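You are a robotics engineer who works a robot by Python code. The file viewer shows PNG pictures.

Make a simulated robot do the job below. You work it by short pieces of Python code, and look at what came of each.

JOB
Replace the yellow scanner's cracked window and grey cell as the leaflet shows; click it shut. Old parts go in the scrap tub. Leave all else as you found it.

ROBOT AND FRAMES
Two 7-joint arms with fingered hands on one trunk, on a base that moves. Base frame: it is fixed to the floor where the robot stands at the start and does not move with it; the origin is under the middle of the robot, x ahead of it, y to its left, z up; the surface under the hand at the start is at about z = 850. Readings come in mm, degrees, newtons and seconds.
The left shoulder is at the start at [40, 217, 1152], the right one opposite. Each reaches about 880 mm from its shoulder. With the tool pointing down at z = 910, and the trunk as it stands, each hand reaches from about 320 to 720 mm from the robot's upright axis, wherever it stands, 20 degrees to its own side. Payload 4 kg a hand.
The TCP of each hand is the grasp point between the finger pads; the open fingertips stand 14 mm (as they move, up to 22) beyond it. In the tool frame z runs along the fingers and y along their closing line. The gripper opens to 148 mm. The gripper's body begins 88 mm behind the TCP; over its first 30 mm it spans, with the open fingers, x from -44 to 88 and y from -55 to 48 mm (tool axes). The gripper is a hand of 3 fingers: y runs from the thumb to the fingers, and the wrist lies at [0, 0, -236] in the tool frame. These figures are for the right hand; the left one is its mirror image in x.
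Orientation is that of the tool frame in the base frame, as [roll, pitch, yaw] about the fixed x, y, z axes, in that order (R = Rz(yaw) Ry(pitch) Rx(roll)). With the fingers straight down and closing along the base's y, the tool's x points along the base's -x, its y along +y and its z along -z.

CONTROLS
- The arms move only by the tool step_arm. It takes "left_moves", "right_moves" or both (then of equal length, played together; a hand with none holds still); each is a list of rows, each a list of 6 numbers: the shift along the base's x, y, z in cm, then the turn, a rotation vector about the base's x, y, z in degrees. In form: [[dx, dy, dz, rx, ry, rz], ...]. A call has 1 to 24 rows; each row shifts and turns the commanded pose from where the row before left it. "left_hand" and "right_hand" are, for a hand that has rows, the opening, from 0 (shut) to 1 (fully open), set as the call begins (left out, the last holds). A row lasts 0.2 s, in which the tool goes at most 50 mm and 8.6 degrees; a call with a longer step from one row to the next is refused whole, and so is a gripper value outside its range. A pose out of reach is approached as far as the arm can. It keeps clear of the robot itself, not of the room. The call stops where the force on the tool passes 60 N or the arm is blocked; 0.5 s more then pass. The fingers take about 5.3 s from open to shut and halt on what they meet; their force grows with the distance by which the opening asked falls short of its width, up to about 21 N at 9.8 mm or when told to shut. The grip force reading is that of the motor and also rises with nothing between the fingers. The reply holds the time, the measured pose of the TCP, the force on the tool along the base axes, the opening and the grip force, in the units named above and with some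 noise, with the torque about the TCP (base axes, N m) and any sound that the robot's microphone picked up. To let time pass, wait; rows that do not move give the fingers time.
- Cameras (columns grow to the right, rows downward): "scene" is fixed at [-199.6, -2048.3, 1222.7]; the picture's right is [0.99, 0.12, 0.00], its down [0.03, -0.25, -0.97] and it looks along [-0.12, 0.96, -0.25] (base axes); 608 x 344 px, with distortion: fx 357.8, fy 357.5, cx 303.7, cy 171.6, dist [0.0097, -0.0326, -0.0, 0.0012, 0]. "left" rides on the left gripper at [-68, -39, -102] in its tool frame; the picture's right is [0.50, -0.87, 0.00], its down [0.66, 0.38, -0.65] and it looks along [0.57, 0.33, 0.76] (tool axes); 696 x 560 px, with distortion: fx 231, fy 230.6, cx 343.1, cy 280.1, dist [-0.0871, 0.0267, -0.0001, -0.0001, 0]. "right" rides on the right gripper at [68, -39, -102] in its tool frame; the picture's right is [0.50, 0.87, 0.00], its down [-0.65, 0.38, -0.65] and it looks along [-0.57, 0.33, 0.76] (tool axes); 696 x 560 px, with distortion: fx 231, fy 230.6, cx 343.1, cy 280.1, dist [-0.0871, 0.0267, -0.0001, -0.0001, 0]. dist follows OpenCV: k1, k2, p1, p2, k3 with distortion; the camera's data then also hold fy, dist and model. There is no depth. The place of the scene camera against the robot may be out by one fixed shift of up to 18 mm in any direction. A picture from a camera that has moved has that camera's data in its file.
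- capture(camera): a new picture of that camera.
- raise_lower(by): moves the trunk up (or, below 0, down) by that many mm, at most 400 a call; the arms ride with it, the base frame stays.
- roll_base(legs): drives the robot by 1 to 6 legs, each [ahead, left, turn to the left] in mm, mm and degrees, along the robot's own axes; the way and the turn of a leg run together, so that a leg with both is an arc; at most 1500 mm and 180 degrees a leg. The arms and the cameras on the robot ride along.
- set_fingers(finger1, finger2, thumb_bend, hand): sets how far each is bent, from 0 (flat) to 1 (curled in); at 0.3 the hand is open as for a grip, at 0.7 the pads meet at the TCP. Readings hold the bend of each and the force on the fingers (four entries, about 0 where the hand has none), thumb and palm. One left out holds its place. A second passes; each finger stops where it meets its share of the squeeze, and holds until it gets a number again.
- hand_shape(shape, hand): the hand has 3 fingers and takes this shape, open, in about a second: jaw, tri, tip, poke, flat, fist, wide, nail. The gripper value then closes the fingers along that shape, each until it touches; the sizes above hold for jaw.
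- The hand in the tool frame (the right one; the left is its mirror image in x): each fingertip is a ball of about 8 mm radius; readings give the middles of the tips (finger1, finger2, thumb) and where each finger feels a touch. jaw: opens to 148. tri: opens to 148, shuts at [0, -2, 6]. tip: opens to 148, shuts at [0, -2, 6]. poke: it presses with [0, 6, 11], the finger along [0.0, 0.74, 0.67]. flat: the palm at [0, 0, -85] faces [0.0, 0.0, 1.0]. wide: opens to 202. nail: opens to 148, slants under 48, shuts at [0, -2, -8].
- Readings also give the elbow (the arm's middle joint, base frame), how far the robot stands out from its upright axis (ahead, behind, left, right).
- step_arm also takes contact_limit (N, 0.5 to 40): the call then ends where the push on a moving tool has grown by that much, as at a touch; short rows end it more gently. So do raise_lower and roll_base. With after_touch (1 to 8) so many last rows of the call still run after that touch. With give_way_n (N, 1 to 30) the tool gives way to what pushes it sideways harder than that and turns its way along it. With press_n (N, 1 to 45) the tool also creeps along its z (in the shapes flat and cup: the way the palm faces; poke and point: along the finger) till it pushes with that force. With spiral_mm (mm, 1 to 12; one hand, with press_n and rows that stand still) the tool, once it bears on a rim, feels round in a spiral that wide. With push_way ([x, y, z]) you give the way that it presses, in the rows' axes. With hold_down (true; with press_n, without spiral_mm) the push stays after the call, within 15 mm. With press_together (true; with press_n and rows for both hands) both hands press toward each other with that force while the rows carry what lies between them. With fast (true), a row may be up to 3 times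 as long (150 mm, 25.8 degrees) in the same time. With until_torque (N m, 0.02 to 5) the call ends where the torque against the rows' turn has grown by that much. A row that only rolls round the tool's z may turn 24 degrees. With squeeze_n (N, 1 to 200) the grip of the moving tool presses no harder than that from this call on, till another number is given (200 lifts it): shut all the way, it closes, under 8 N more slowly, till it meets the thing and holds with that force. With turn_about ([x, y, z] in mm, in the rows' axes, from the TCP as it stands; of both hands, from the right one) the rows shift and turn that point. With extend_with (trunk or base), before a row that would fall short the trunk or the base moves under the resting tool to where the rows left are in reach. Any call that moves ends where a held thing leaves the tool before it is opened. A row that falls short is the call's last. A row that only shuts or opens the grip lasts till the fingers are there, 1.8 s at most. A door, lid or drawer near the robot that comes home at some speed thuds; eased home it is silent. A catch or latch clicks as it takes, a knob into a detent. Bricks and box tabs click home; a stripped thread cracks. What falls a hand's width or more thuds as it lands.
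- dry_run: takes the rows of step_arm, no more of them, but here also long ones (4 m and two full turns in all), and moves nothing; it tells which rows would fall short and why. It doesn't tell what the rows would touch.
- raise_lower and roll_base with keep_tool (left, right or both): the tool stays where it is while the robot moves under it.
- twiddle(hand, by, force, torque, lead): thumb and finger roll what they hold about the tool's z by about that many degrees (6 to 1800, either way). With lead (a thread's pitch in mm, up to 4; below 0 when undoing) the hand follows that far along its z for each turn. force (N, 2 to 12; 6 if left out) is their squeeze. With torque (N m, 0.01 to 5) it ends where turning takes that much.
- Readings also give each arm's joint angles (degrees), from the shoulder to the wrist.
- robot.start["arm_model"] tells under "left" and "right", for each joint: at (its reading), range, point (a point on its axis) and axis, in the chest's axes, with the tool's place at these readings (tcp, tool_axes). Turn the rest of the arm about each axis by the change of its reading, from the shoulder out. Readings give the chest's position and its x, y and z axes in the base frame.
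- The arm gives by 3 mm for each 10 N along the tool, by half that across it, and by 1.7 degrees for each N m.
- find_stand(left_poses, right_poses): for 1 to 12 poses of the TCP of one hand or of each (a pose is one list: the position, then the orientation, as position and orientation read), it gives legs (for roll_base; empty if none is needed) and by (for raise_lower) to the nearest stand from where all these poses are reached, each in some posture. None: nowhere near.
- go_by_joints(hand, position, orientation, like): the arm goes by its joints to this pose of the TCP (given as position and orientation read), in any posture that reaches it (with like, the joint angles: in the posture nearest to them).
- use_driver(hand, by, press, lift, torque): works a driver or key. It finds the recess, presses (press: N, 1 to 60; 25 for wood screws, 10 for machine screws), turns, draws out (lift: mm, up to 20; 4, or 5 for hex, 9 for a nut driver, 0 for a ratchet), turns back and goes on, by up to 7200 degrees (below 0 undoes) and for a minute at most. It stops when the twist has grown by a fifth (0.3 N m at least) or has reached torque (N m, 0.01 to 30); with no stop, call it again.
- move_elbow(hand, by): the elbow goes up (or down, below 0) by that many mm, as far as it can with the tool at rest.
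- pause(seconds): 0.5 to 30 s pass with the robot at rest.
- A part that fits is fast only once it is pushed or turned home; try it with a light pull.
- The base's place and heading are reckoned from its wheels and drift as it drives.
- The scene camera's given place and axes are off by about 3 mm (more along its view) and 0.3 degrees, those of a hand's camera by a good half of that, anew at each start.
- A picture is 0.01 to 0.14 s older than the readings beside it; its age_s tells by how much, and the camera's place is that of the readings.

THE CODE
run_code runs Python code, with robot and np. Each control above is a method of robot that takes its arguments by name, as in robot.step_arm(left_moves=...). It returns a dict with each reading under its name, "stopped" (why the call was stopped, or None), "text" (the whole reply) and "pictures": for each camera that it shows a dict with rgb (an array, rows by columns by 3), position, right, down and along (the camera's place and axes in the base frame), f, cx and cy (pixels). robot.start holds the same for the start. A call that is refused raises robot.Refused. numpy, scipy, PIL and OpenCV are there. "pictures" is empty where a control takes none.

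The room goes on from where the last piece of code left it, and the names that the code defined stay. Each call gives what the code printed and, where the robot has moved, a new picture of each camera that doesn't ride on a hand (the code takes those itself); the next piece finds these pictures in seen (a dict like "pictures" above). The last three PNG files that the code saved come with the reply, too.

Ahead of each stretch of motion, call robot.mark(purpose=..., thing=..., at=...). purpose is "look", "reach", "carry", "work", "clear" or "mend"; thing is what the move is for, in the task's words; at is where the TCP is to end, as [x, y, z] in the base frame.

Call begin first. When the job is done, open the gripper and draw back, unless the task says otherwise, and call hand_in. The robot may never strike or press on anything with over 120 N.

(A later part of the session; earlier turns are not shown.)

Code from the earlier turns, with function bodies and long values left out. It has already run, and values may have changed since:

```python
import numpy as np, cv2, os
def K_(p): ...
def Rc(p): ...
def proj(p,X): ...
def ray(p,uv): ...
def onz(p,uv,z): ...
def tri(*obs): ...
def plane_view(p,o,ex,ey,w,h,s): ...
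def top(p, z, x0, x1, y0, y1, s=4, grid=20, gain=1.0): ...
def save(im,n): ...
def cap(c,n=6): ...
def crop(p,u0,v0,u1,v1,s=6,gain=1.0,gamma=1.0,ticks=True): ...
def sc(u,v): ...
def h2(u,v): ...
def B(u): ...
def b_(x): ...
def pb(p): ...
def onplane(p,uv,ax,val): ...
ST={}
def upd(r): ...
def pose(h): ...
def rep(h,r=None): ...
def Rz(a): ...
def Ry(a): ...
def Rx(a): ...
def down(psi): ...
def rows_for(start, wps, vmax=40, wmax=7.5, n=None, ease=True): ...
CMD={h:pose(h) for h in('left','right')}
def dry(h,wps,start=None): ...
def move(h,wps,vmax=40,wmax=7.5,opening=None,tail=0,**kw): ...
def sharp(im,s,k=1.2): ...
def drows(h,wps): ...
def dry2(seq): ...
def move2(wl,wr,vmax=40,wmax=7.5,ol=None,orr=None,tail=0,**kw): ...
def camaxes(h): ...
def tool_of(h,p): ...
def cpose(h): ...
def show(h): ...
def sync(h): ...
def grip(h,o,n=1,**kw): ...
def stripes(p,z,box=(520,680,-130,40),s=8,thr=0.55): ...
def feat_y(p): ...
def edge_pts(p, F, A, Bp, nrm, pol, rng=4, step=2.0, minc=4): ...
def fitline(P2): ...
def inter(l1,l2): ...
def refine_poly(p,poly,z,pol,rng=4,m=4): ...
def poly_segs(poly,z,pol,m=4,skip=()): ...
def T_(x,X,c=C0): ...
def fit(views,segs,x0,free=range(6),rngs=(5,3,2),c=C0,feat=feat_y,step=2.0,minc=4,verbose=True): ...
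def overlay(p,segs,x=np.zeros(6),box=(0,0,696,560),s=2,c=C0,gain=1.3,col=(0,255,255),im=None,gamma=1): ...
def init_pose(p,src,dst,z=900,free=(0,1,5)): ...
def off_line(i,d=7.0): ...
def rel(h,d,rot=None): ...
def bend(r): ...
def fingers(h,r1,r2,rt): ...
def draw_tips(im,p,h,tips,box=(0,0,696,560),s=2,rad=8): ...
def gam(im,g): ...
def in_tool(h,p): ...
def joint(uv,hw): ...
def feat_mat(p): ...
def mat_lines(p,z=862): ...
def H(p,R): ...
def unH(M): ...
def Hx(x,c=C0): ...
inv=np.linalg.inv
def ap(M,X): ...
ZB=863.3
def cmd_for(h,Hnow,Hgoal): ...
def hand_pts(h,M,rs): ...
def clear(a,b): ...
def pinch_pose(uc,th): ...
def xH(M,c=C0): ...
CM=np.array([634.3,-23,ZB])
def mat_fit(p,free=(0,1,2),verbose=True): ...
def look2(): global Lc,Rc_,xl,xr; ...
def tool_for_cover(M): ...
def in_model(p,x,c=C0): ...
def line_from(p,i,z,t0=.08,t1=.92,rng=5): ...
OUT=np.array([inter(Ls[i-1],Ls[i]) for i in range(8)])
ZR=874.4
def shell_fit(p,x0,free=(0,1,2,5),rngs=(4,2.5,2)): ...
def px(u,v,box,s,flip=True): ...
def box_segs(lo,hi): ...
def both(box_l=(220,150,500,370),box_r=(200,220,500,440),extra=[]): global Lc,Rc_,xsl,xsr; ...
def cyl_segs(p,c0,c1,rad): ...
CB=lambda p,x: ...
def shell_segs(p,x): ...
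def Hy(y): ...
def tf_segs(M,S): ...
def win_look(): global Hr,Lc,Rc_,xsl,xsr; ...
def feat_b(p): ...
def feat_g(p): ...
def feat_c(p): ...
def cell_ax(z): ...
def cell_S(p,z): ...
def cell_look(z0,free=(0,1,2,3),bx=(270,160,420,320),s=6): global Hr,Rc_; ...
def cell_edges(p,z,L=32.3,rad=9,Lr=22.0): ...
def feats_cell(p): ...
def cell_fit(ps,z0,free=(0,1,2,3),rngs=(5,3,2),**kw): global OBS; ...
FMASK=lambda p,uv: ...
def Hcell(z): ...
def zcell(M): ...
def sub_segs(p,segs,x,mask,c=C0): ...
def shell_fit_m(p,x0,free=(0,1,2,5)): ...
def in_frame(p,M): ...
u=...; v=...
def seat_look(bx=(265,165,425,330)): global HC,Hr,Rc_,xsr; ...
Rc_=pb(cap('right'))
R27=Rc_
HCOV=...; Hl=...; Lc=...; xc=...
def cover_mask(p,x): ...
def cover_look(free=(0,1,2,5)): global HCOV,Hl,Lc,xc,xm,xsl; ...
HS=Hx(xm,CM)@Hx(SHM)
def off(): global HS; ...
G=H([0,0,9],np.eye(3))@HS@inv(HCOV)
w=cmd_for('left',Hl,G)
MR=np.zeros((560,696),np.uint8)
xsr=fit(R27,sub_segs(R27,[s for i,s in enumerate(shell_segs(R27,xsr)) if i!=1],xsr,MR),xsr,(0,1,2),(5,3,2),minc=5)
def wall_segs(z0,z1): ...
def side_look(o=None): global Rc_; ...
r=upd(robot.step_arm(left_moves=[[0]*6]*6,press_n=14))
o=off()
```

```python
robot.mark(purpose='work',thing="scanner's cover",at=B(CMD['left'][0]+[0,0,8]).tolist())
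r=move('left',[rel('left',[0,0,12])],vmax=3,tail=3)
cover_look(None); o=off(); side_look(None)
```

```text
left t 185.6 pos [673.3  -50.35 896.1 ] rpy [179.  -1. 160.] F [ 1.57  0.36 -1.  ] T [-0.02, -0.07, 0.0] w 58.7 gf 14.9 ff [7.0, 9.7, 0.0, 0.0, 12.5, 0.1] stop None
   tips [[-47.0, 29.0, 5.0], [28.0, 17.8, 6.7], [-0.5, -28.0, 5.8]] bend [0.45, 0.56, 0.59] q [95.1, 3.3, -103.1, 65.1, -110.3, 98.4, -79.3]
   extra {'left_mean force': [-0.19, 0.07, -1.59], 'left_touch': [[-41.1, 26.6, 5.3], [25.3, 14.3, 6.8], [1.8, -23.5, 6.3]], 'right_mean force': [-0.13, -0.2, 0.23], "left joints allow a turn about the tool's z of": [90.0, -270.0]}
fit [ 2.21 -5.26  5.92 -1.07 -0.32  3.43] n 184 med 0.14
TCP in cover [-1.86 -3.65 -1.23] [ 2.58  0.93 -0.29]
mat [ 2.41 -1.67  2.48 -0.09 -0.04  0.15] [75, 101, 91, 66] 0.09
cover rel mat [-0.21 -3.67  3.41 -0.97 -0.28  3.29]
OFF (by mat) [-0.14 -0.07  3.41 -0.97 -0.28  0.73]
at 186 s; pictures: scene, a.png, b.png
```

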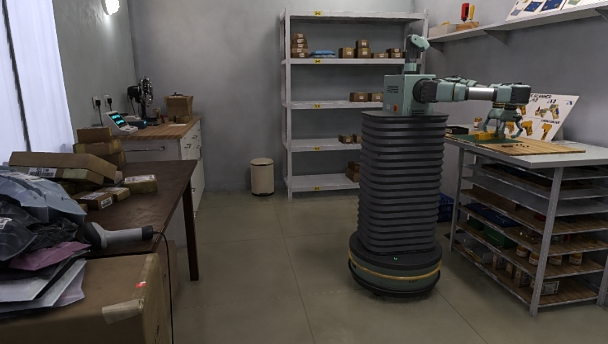

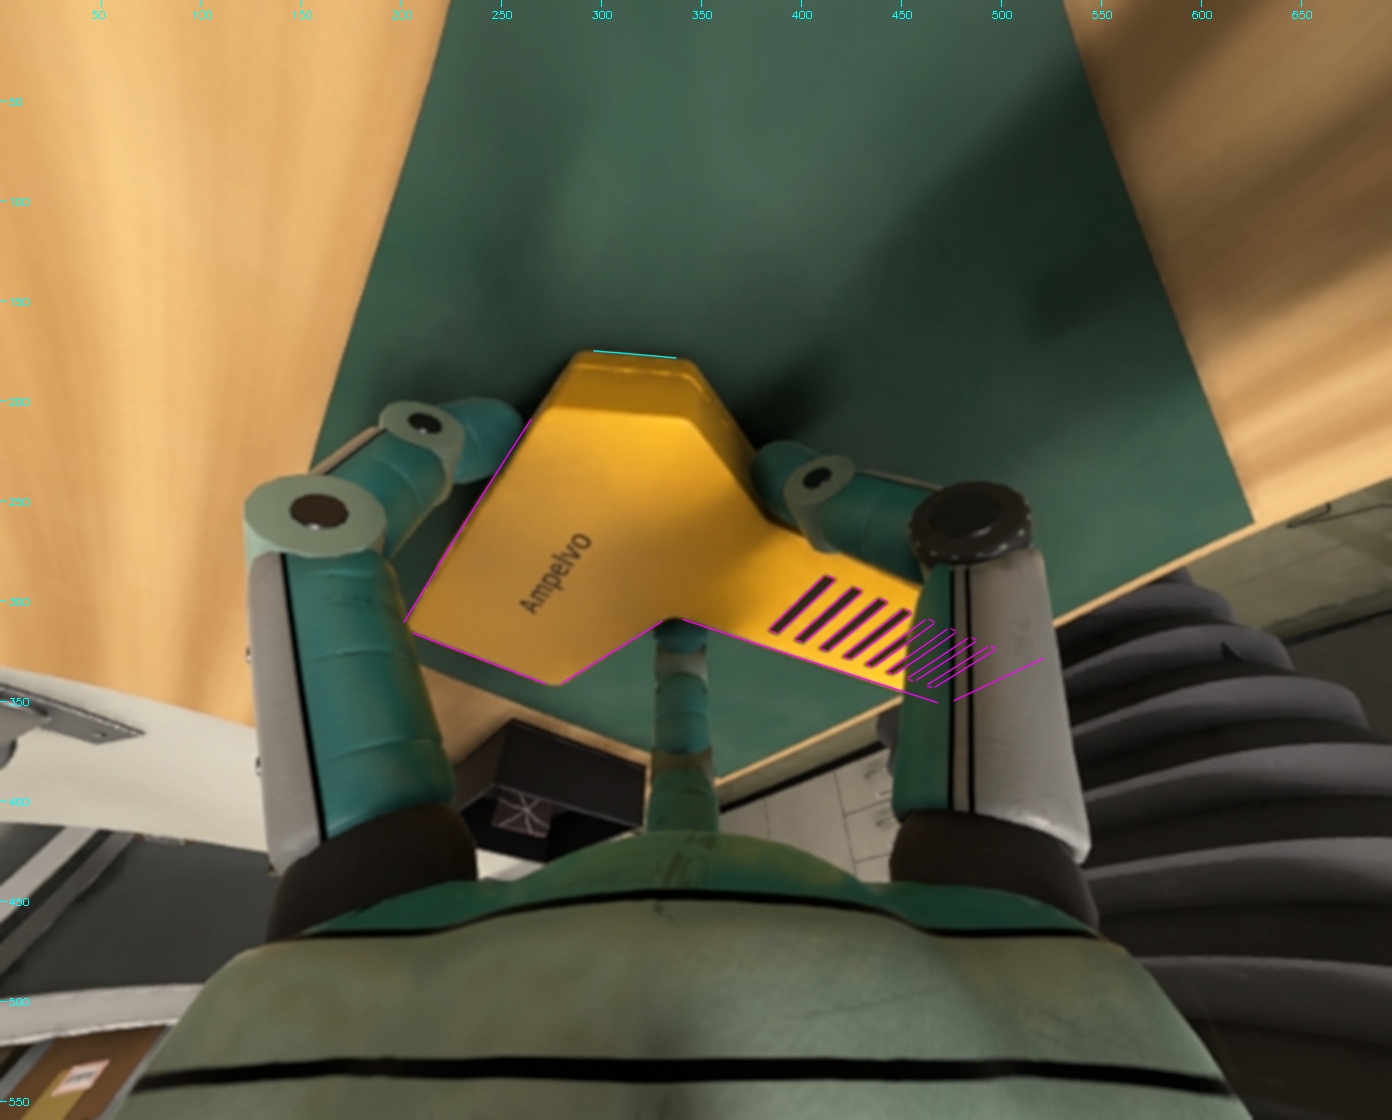

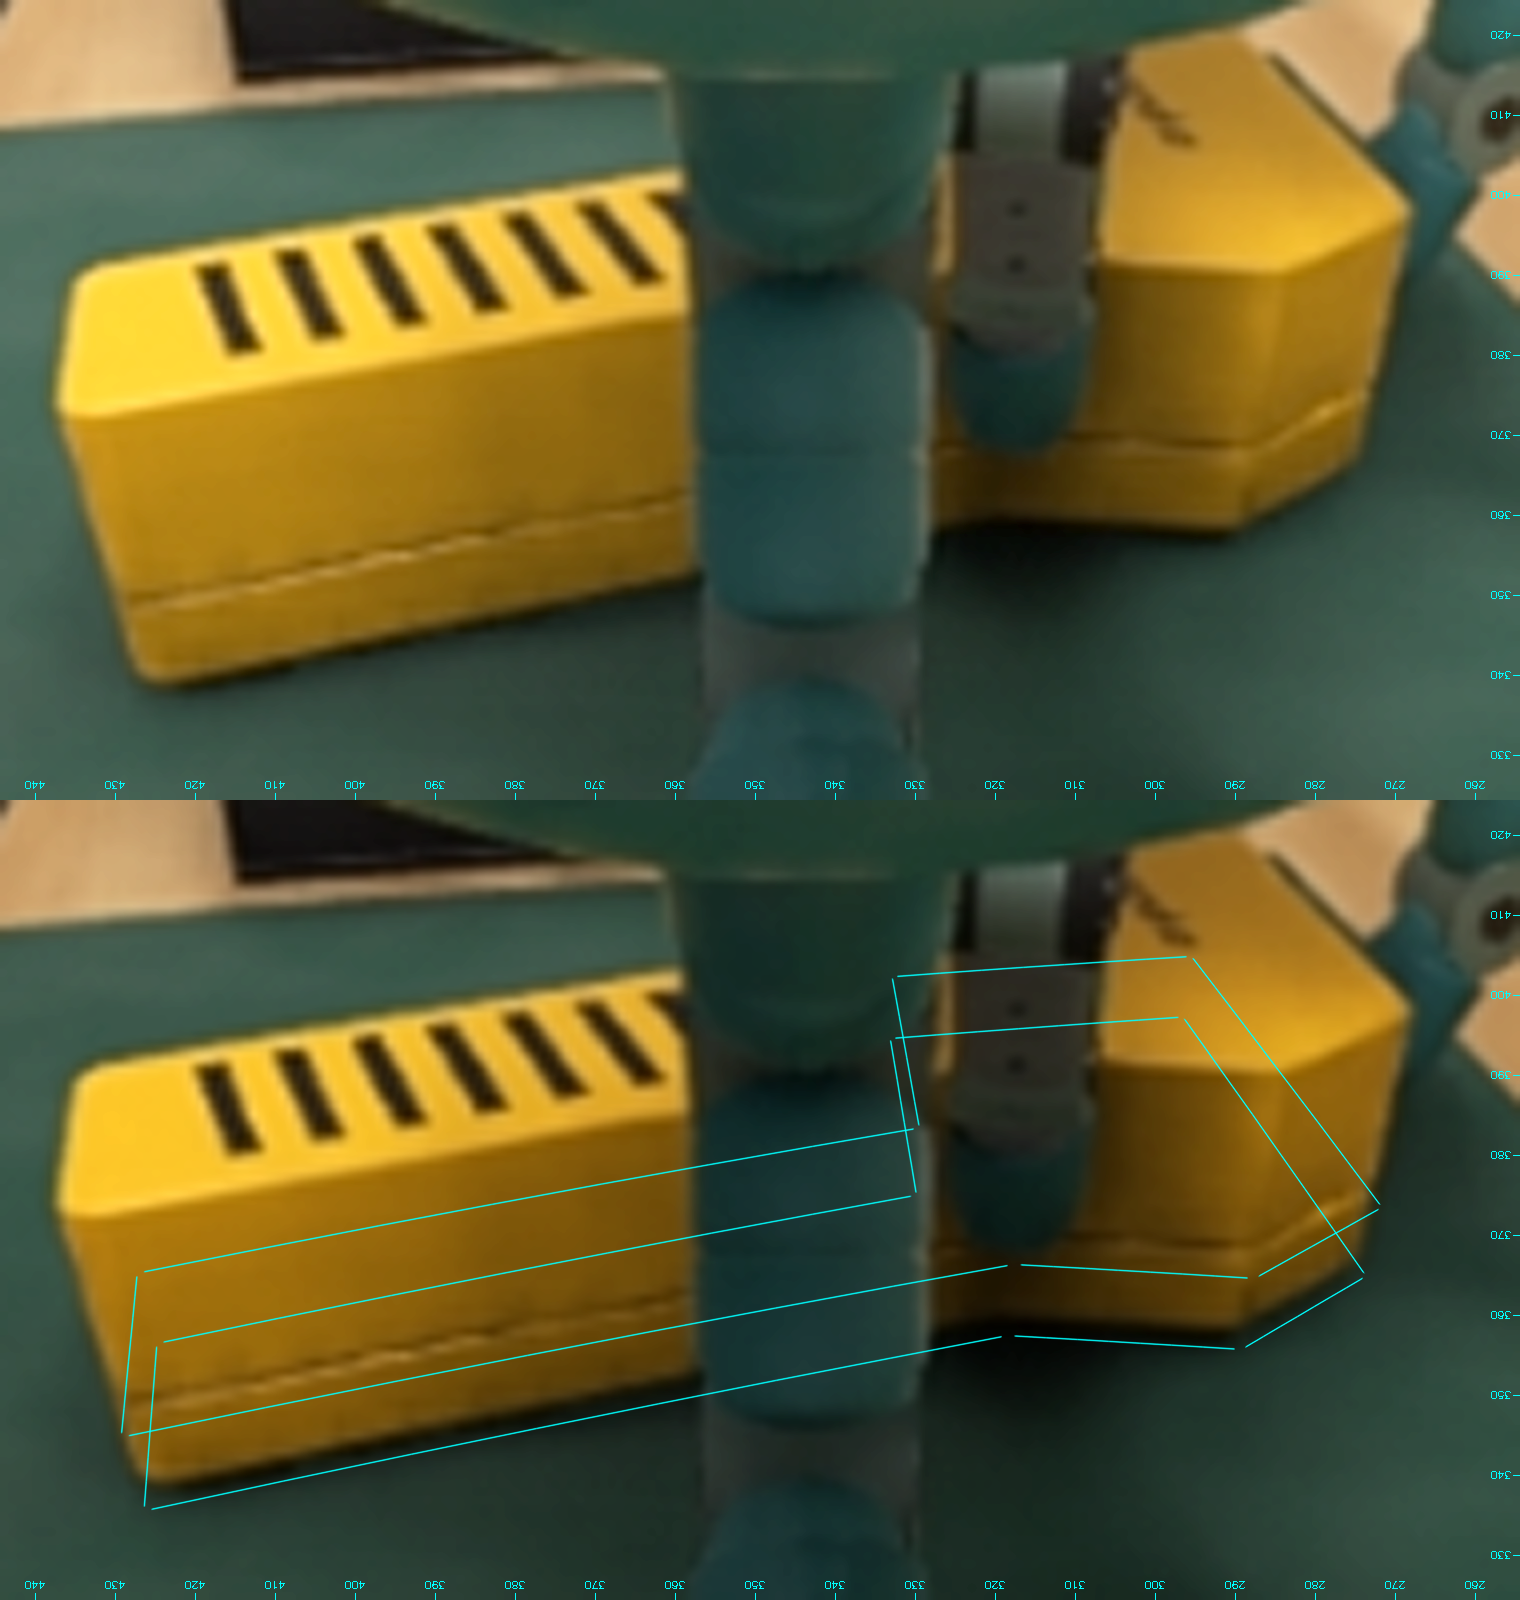

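```python
sync('left')
G=Hx(xm,CM)@Hx(np.array([0,0,0,-0.3,0,0.]))@inv(HCOV); w=cmd_for('left',Hl,G)
robot.mark(purpose='carry',thing='yellow scanner',at=B(w[0]).tolist())
r=move('left',[(w[0]+[0,0,2.2],w[1]),(w[0]-[0,0,2.5],w[1])],vmax=1.5,wmax=1.2,contact_limit=3,tail=3)
cover_look(None); print(ST['left_mean force'])
if xH(inv(Hx(xm,CM))@Hx(xc))[2]<0.9:
    robot.mark(purpose='clear',thing='yellow scanner',at=B(CMD['left'][0]+[0,0,50]).tolist())
    r=fingers('left',63,45,40)
    cover_look(None)
side_look(None)
```

```text
left t 187.8 pos [673.29 -48.68 894.3 ] rpy [178.5  -1.6 156.5] F [ 0.61 -0.4   1.6 ] T [0.01, -0.08, 0.04] w 58.8 gf 14.5 ff [7.1, 9.8, 0.0, 0.0, 12.5, 0.0] stop stopped in row 8 (left hand): the force on the tool changed by as much as was asked; the commanded pose now lies on the row's line, as far along as the tool got
   tips [[-47.0, 29.0, 5.0], [28.0, 17.8, 6.7], [-0.5, -28.0, 5.8]] bend [0.45, 0.56, 0.59] q [95.1, 3.0, -103.9, 64.8, -110.1, 98.3, -82.8]
   extra {'left_touch': [[-41.2, 27.6, 5.5], [25.5, 13.9, 7.0], [2.0, -22.6, 5.5]], "left joints allow a turn about the tool's z of": [90.0, -280.0], 'stopped in row 8 (left hand)': "the force on the tool changed by as much as was asked; the commanded pose now lies on the row's line, as far along as the tool got"}
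fit [ 0.29 -1.88  1.2  -0.77 -0.26  0.07] n 186 med 0.14
TCP in cover [-1.95 -3.76 -1.5 ] [ 2.79  1.05 -0.49]
mat [ 0.45 -1.68  0.65 -0.14 -0.08 -0.01] [83, 102, 84, 58] 0.09
cover rel mat [-0.11 -0.29  0.52 -0.64 -0.19  0.07]
[-0.19, 0.07, -1.59]
left t 188.7 pos [673.38 -48.39 894.1 ] rpy [178.5  -1.6 156.6] F [-1.1  -0.19  0.8 ] T [-0.01, -0.05, 0.01] w 77.6 gf 0.0 ff [0.0, 0.1, 0.1, 0.0, 0.0, 0.1] stop None
   tips [[-54.6, 33.0, 5.1], [38.7, 22.9, 6.3], [-0.6, -41.9, 6.1]] bend [0.4, 0.5, 0.51] q [95.0, 2.9, -103.9, 64.5, -109.9, 98.5, -83.1]
   extra {'left_mean force': [0.14, 0.07, 0.41], 'right_mean force': [0.28, 0.08, -0.15]}
fit [ 1.28 -2.19  1.82 -0.75 -0.26  0.26] n 186 med 0.14
TCP in cover [-1.57 -3.41 -1.71] [ 2.8   1.24 -0.5 ]
mat [ 1.65 -1.96  1.3  -0.15 -0.08  0.18] [87, 92, 80, 55] 0.09
cover rel mat [-0.35 -0.34  0.49 -0.61 -0.17  0.08]
at 189 s; pictures: scene, a.png, b.png
```

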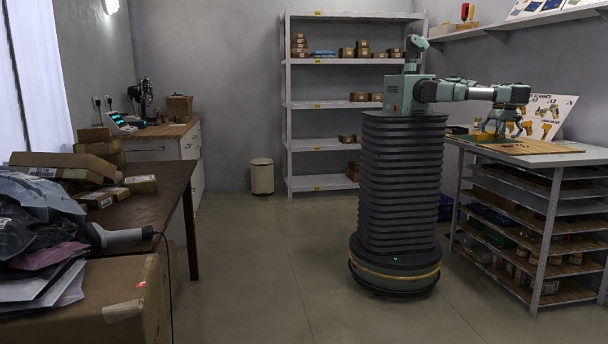

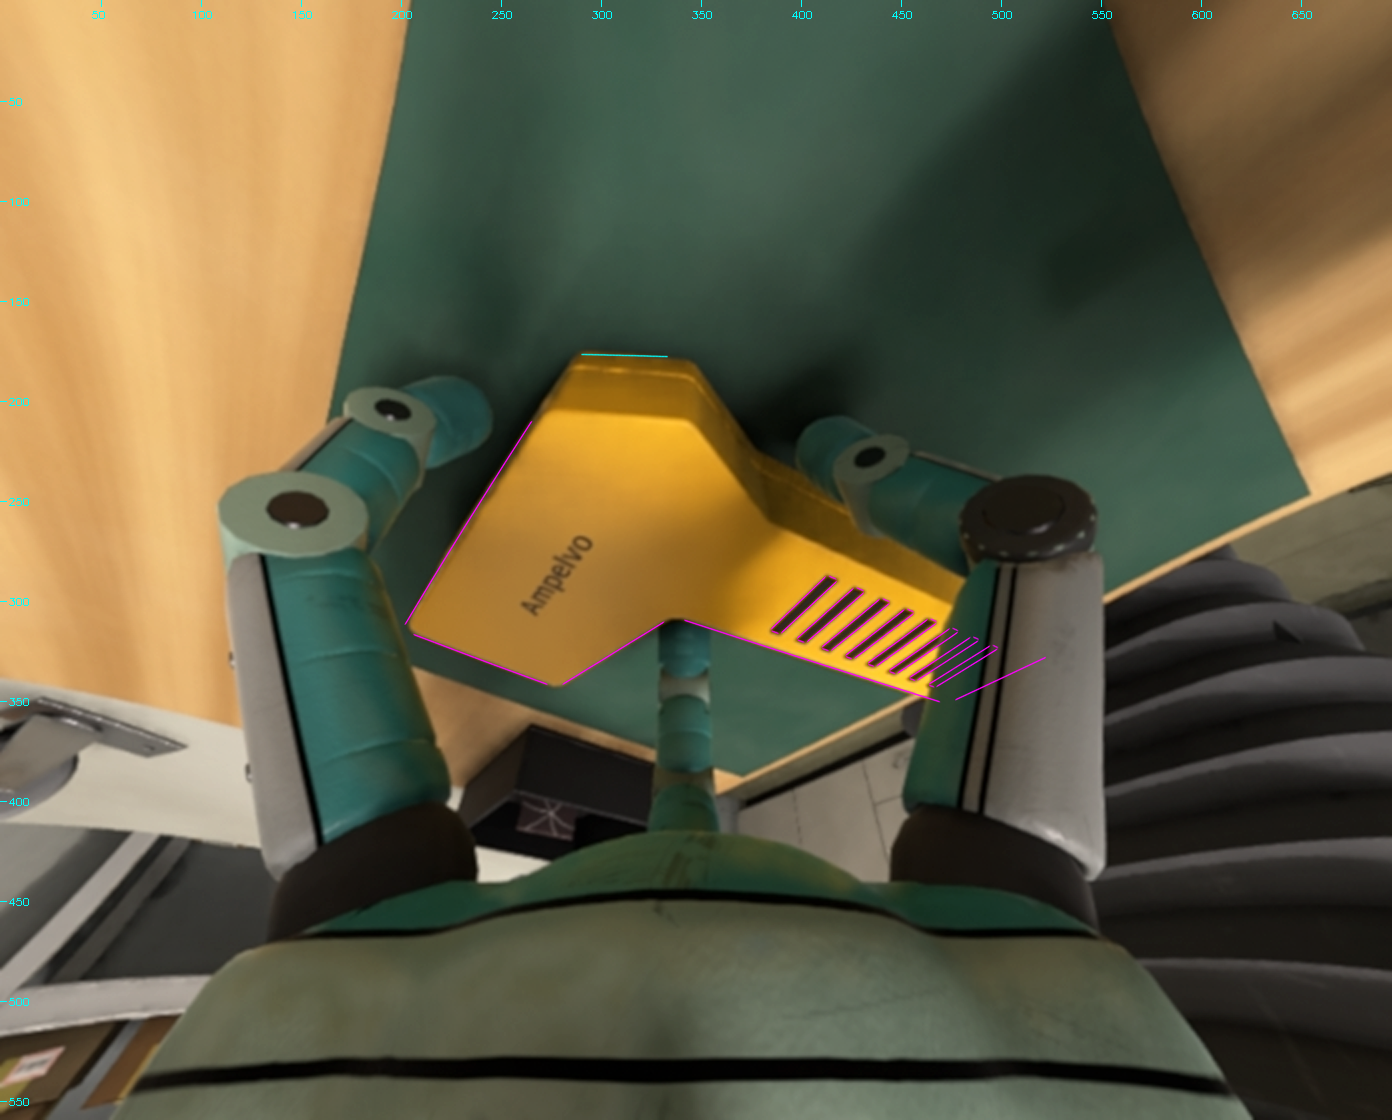

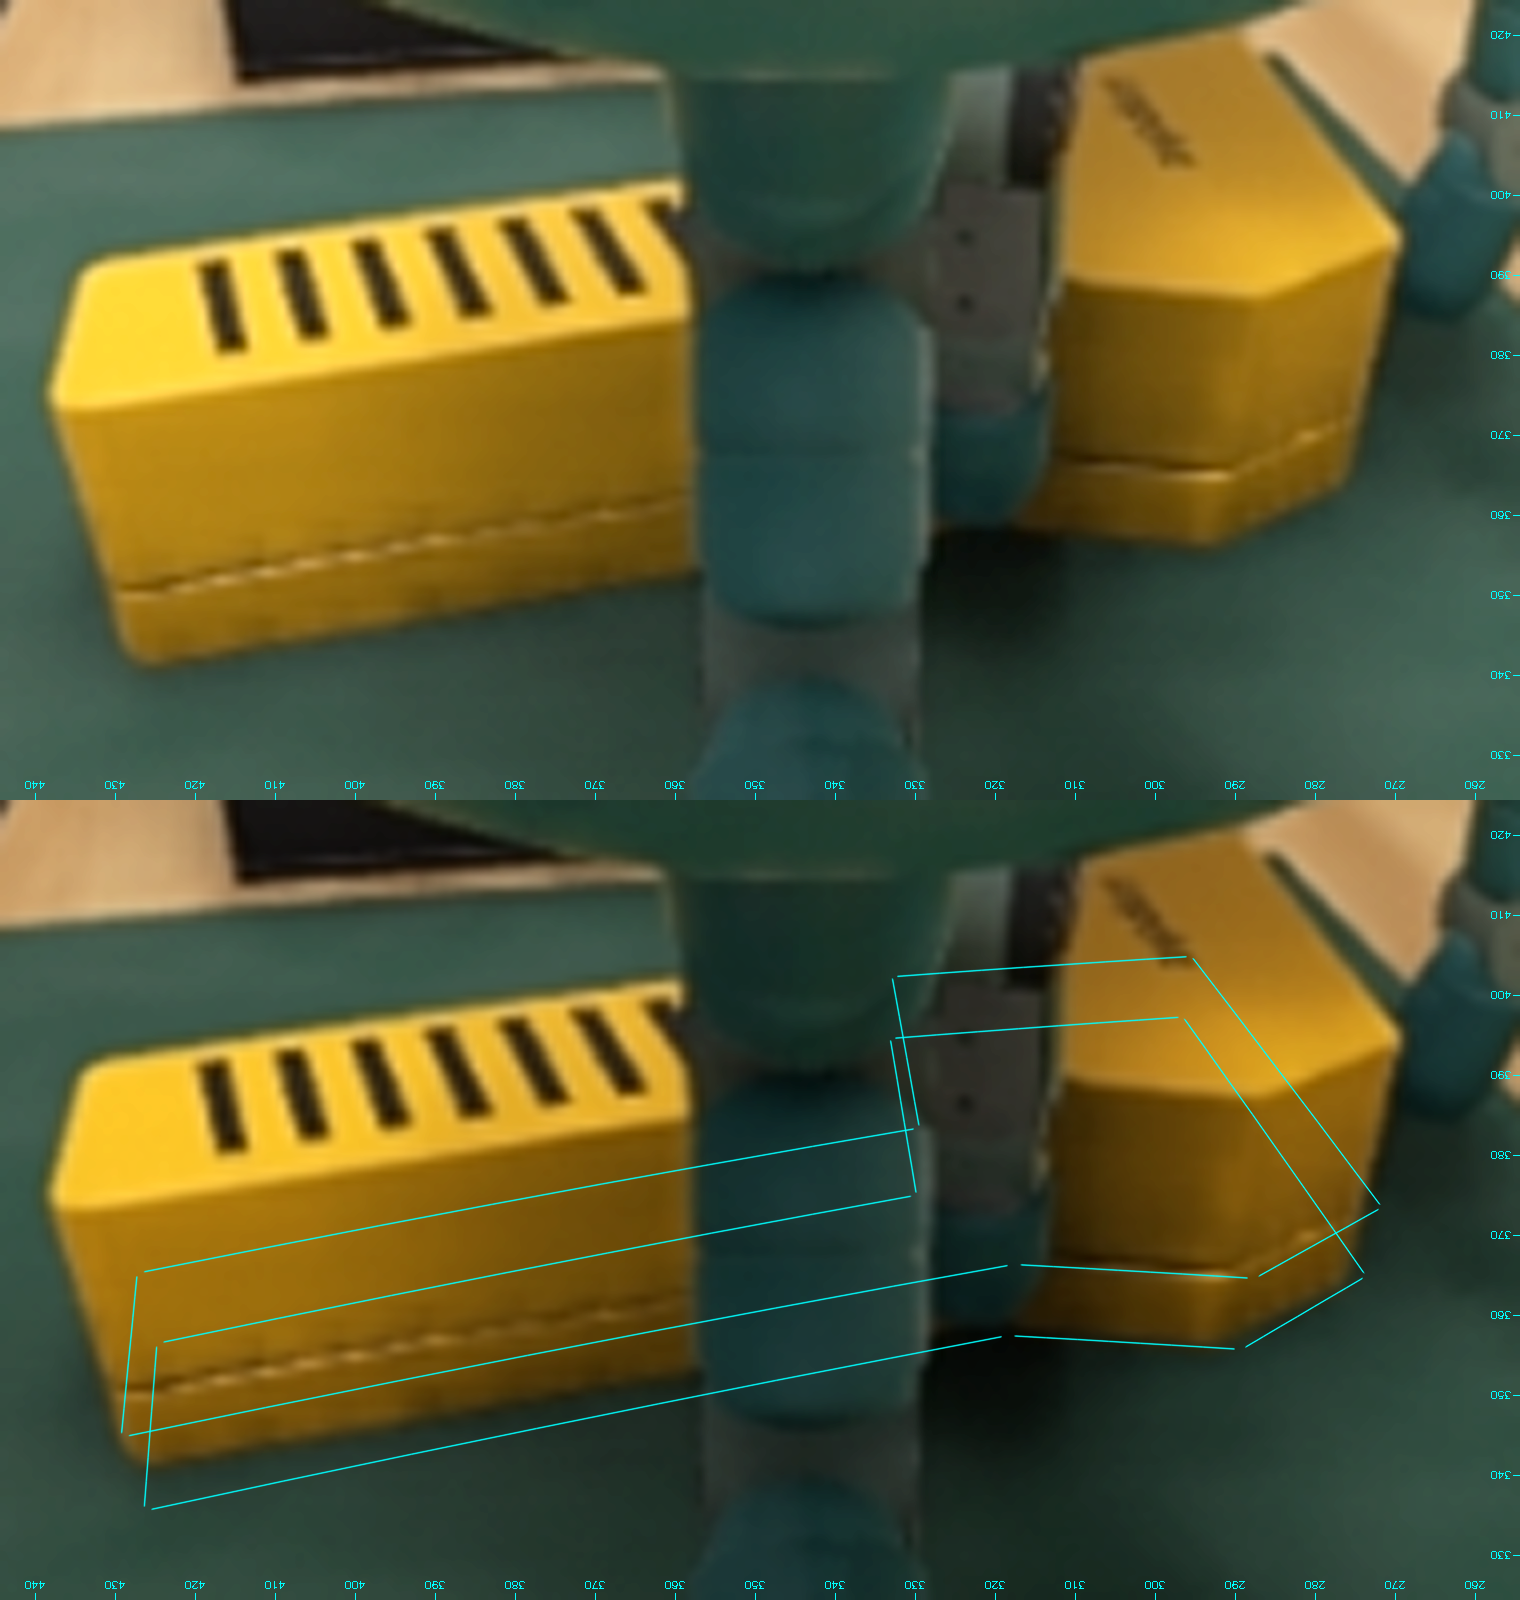

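```python
LE=(np.array([610,215,1000.]),down(-92)); RE=(np.array([560,-240,1000.]),down(51))
up=rel('left',[0,0,48])
dry2([(up,rel('right',[0,0,30])),(LE,RE)])
robot.mark(purpose='clear',thing='yellow scanner',at=B(LE[0]).tolist())
r=move2([rel('left',[0,0,30]),rel('left',[0,4,58]),LE],[rel('right',[0,-2,30]),RE],vmax=20,ol=1.0,orr=1.0,tail=3)
Lc=pb(cap('left',8)); Rc_=pb(cap('right',8))
save(crop(Lc,0,0,696,560,2,1.4,.9),'a.png'); save(crop(Rc_,0,0,696,560,2,1.3),'b.png')
u,v=proj(Lc,np.array([690,25,882.])).round().astype(int); print(u,v)
save(crop(Lc,max(0,u-70),max(0,v-55),u+70,max(0,v-55)+110,8,1.8,.8),'c.png')
```

```text
every row is in reach
left fingertips at the last pose, as now bent (base frame): [[567.0, 339.0, 994.0], [532.0, 427.0, 993.0], [480.0, 373.0, 993.0]]
right fingertips at the last pose, as now bent (base frame): [[585.0, -80.0, 1007.0], [602.0, -36.0, 1007.0], [632.0, -74.0, 1007.0]]
Traceback (most recent call last):
  File "code98", line 5, in <module>
    r=move2([rel('left',[0,0,30]),rel('left',[0,4,58]),LE],[rel('right',[0,-2,30]),RE],vmax=20,ol=1.0,orr=1.0,tail=3)
  File "code10", line 15, in move2
    r=upd(robot.step_arm(**a,**kw))
          ~~~~~~~~~~~~~~^^^^^^^^^^
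Refused: the rows must be a list of 1 to 24 entries
at 189 s; pictures: scene
```

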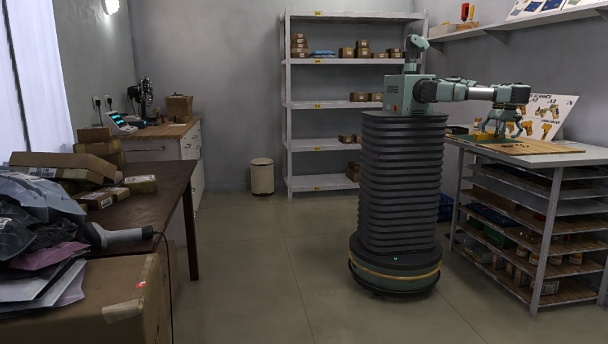

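```python
robot.mark(purpose='clear',thing='yellow scanner',at=B(LE[0]).tolist())
r=move2([rel('left',[0,0,45])],[rel('right',[-8,-2,32])],vmax=15)
r=move2([LE],[RE],vmax=22,ol=1.0,orr=1.0,tail=3)
Lc=pb(cap('left',8)); Rc_=pb(cap('right',8))
save(crop(Lc,0,0,696,560,2,1.4,.9),'a.png'); save(crop(Rc_,0,0,696,560,2,1.3),'b.png')
u,v=proj(Lc,np.array([690,25,882.])).round().astype(int); print(u,v)
if 0<u<696 and -30<v<560: save(crop(Lc,max(0,u-70),max(0,v-55),u+70,max(0,v-55)+110,8,1.8,.8),'c.png')
```

```text
left t 190.7 pos [671.72 -49.35 939.1 ] rpy [178.5  -1.6 156.6] F [0.34 0.42 0.7 ] T [-0.02, 0.02, 0.01] w 77.2 gf 0.1 ff [0.1, 0.1, 0.1, 0.0, 0.0, 0.0] stop None
   tips [[-54.6, 32.7, 5.7], [38.7, 22.9, 6.3], [-0.6, -41.9, 6.1]] bend [0.4, 0.5, 0.52] q [99.8, 3.0, -103.5, 64.5, -107.8, 102.2, -85.4]
   extra {"left joints allow a turn about the tool's z of": [80.0, -280.0], "right joints allow a turn about the tool's z of": [130.0, -240.0]}
right t 190.7 pos [ 604.58 -226.56  934.2 ] rpy [-180.     0.3 -128.9] F [-0.47 -0.17 -1.1 ] T [-0.01, -0.02, -0.01] w 37.1 gf 0.0 ff [0.1, 0.0, 0.1, 0.0, 0.0, 0.0] stop None
   tips [[22.2, 12.8, -7.9], [-24.6, 13.5, -7.8], [-0.1, -28.4, -7.8]] bend [0.64, 0.64, 0.52] q [91.5, 38.9, -88.0, 101.9, -125.5, 112.8, 64.7]
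   extra {"left joints allow a turn about the tool's z of": [80.0, -280.0], "right joints allow a turn about the tool's z of": [130.0, -240.0]}
left t 194.7 pos [ 609.24  217.27 1001.2 ] rpy [-179.8    0.1   88. ] F [0.39 0.93 0.2 ] T [0.02, 0.04, 0.0] w 147.9 gf 0.0 ff [0.0, 0.0, 0.0, 0.0, 0.1, 0.0] stop None
   tips [[-70.5, 41.2, 5.7], [71.1, 41.0, 6.1], [-0.1, -82.0, 5.9]] bend [0.3, 0.3, 0.3] q [115.7, 43.9, -112.6, 98.7, -103.4, 100.1, -162.3]
   extra {'left_mean force': [0.06, -0.14, -0.1], 'right_mean force': [0.13, -0.22, 0.1], "left joints allow a turn about the tool's z of": [10.0, -360.0], "right joints allow a turn about the tool's z of": [130.0, -240.0]}
right t 194.7 pos [ 560.64 -236.87  999.2 ] rpy [-180.     0.2 -128.9] F [-0.98 -0.12  0.9 ] T [-0.01, 0.02, 0.04] w 147.4 gf 0.1 ff [0.0, 0.1, 0.0, 0.0, 0.1, 0.0] stop None
   tips [[71.3, 41.1, 6.8], [-71.4, 40.8, 5.9], [-0.4, -83.0, 6.0]] bend [0.3, 0.3, 0.3] q [98.9, 43.1, -85.7, 110.5, -121.3, 119.9, 66.1]
   extra {'left_mean force': [0.06, -0.14, -0.1], 'right_mean force': [0.13, -0.22, 0.1], "left joints allow a turn about the tool's z of": [10.0, -360.0], "right joints allow a turn about the tool's z of": [130.0, -240.0]}
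67 -5
at 195 s; pictures: scene, a.png, b.png, c.png
```

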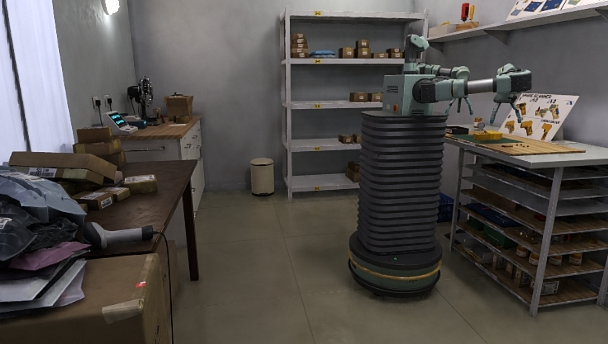

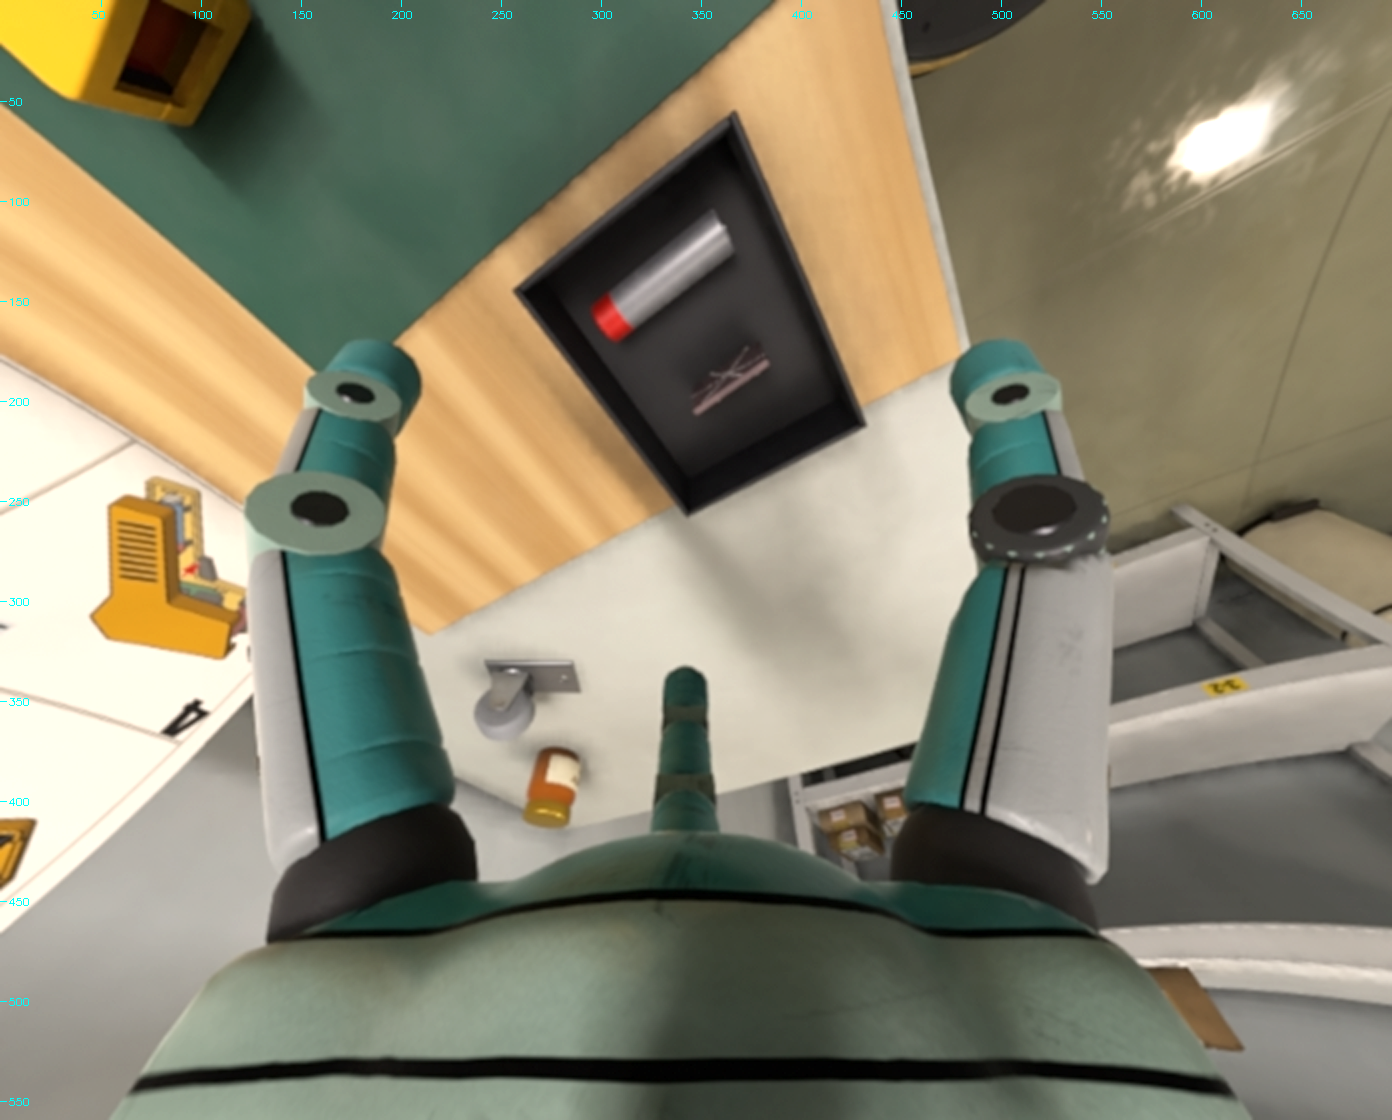

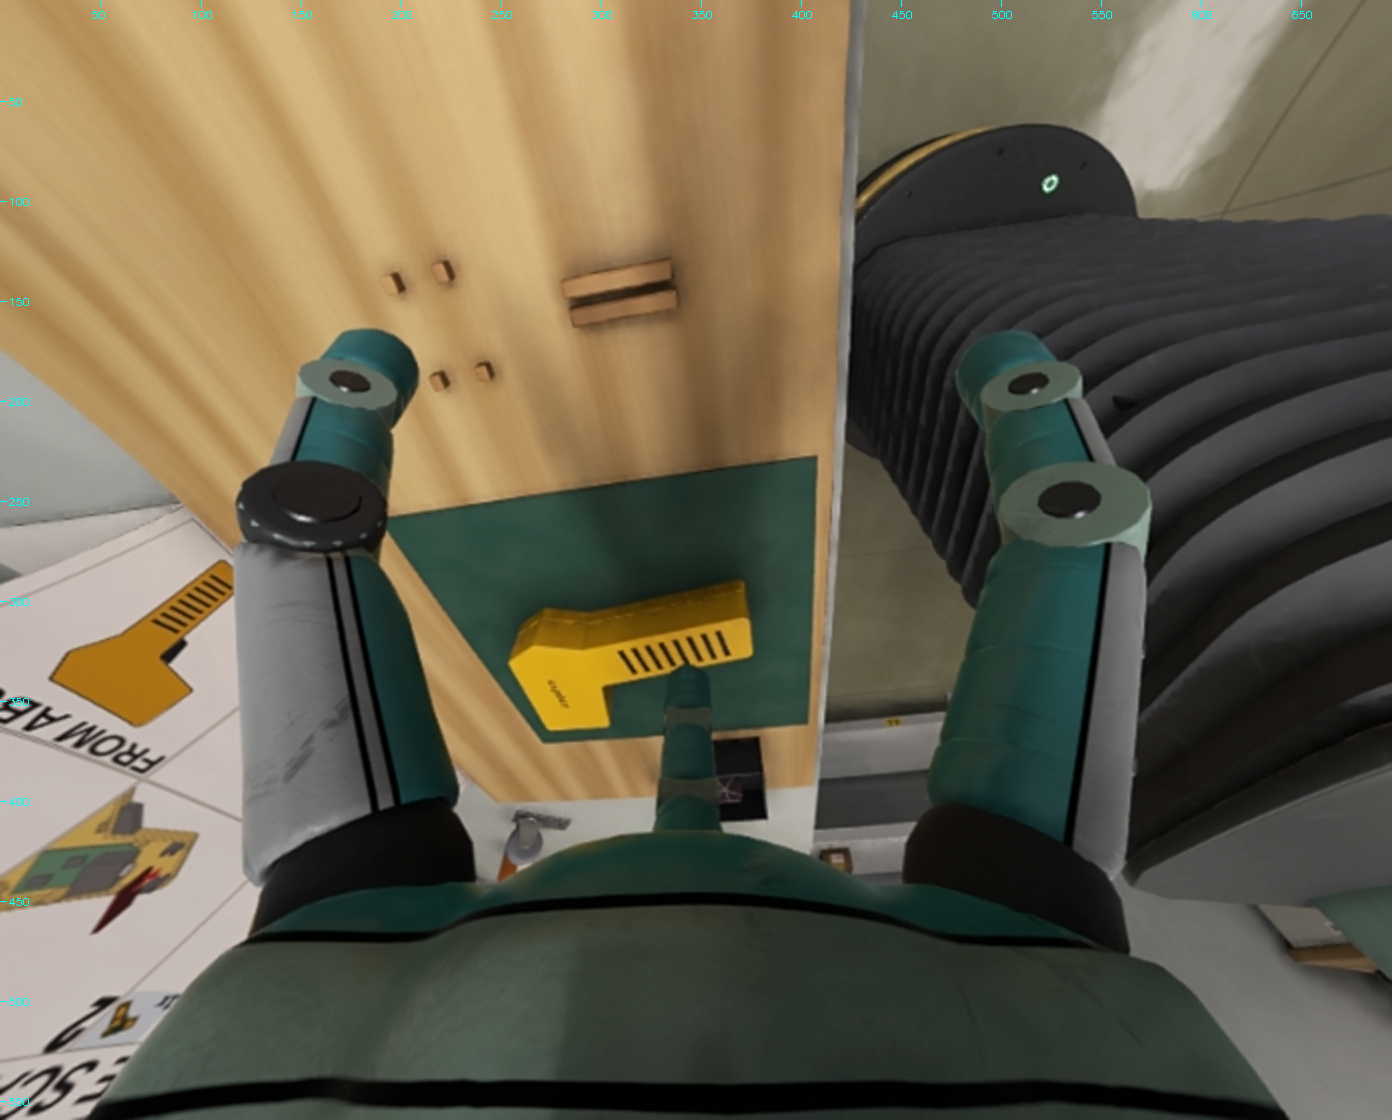

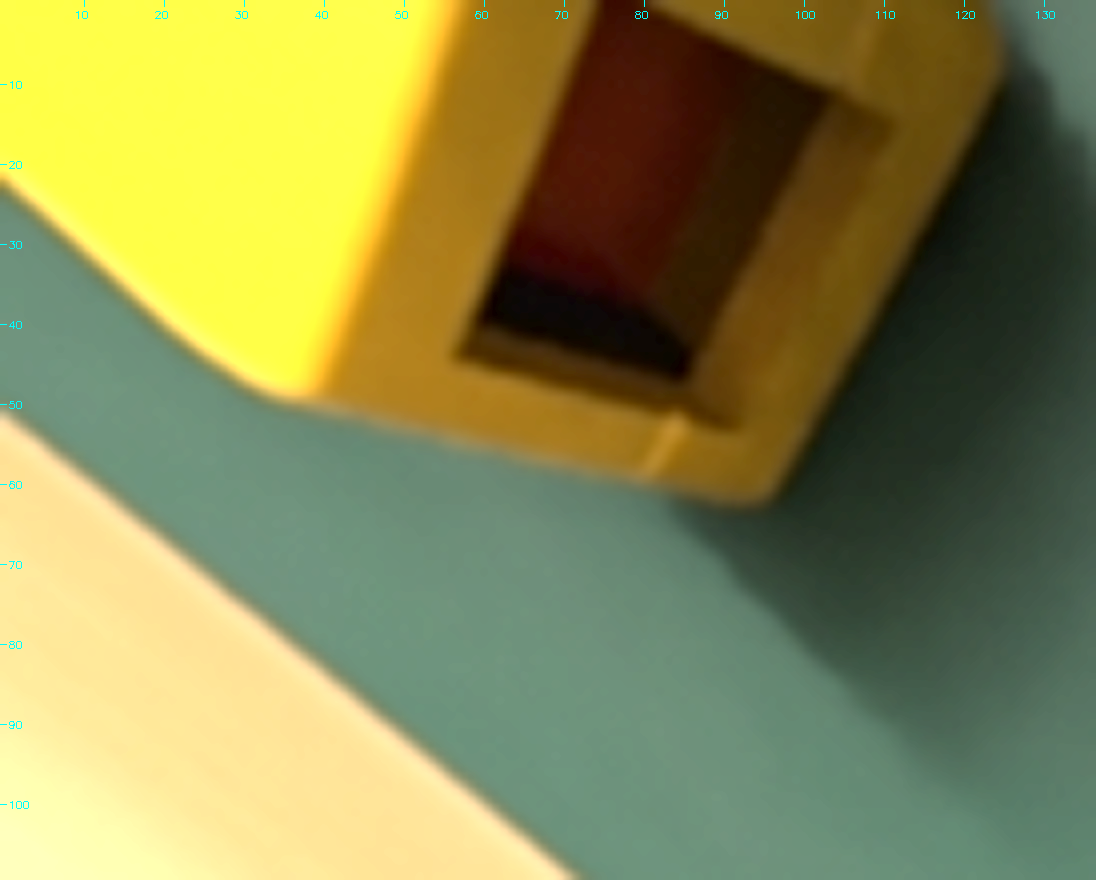

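Request:
hand_in()

```text
Handed in.
```

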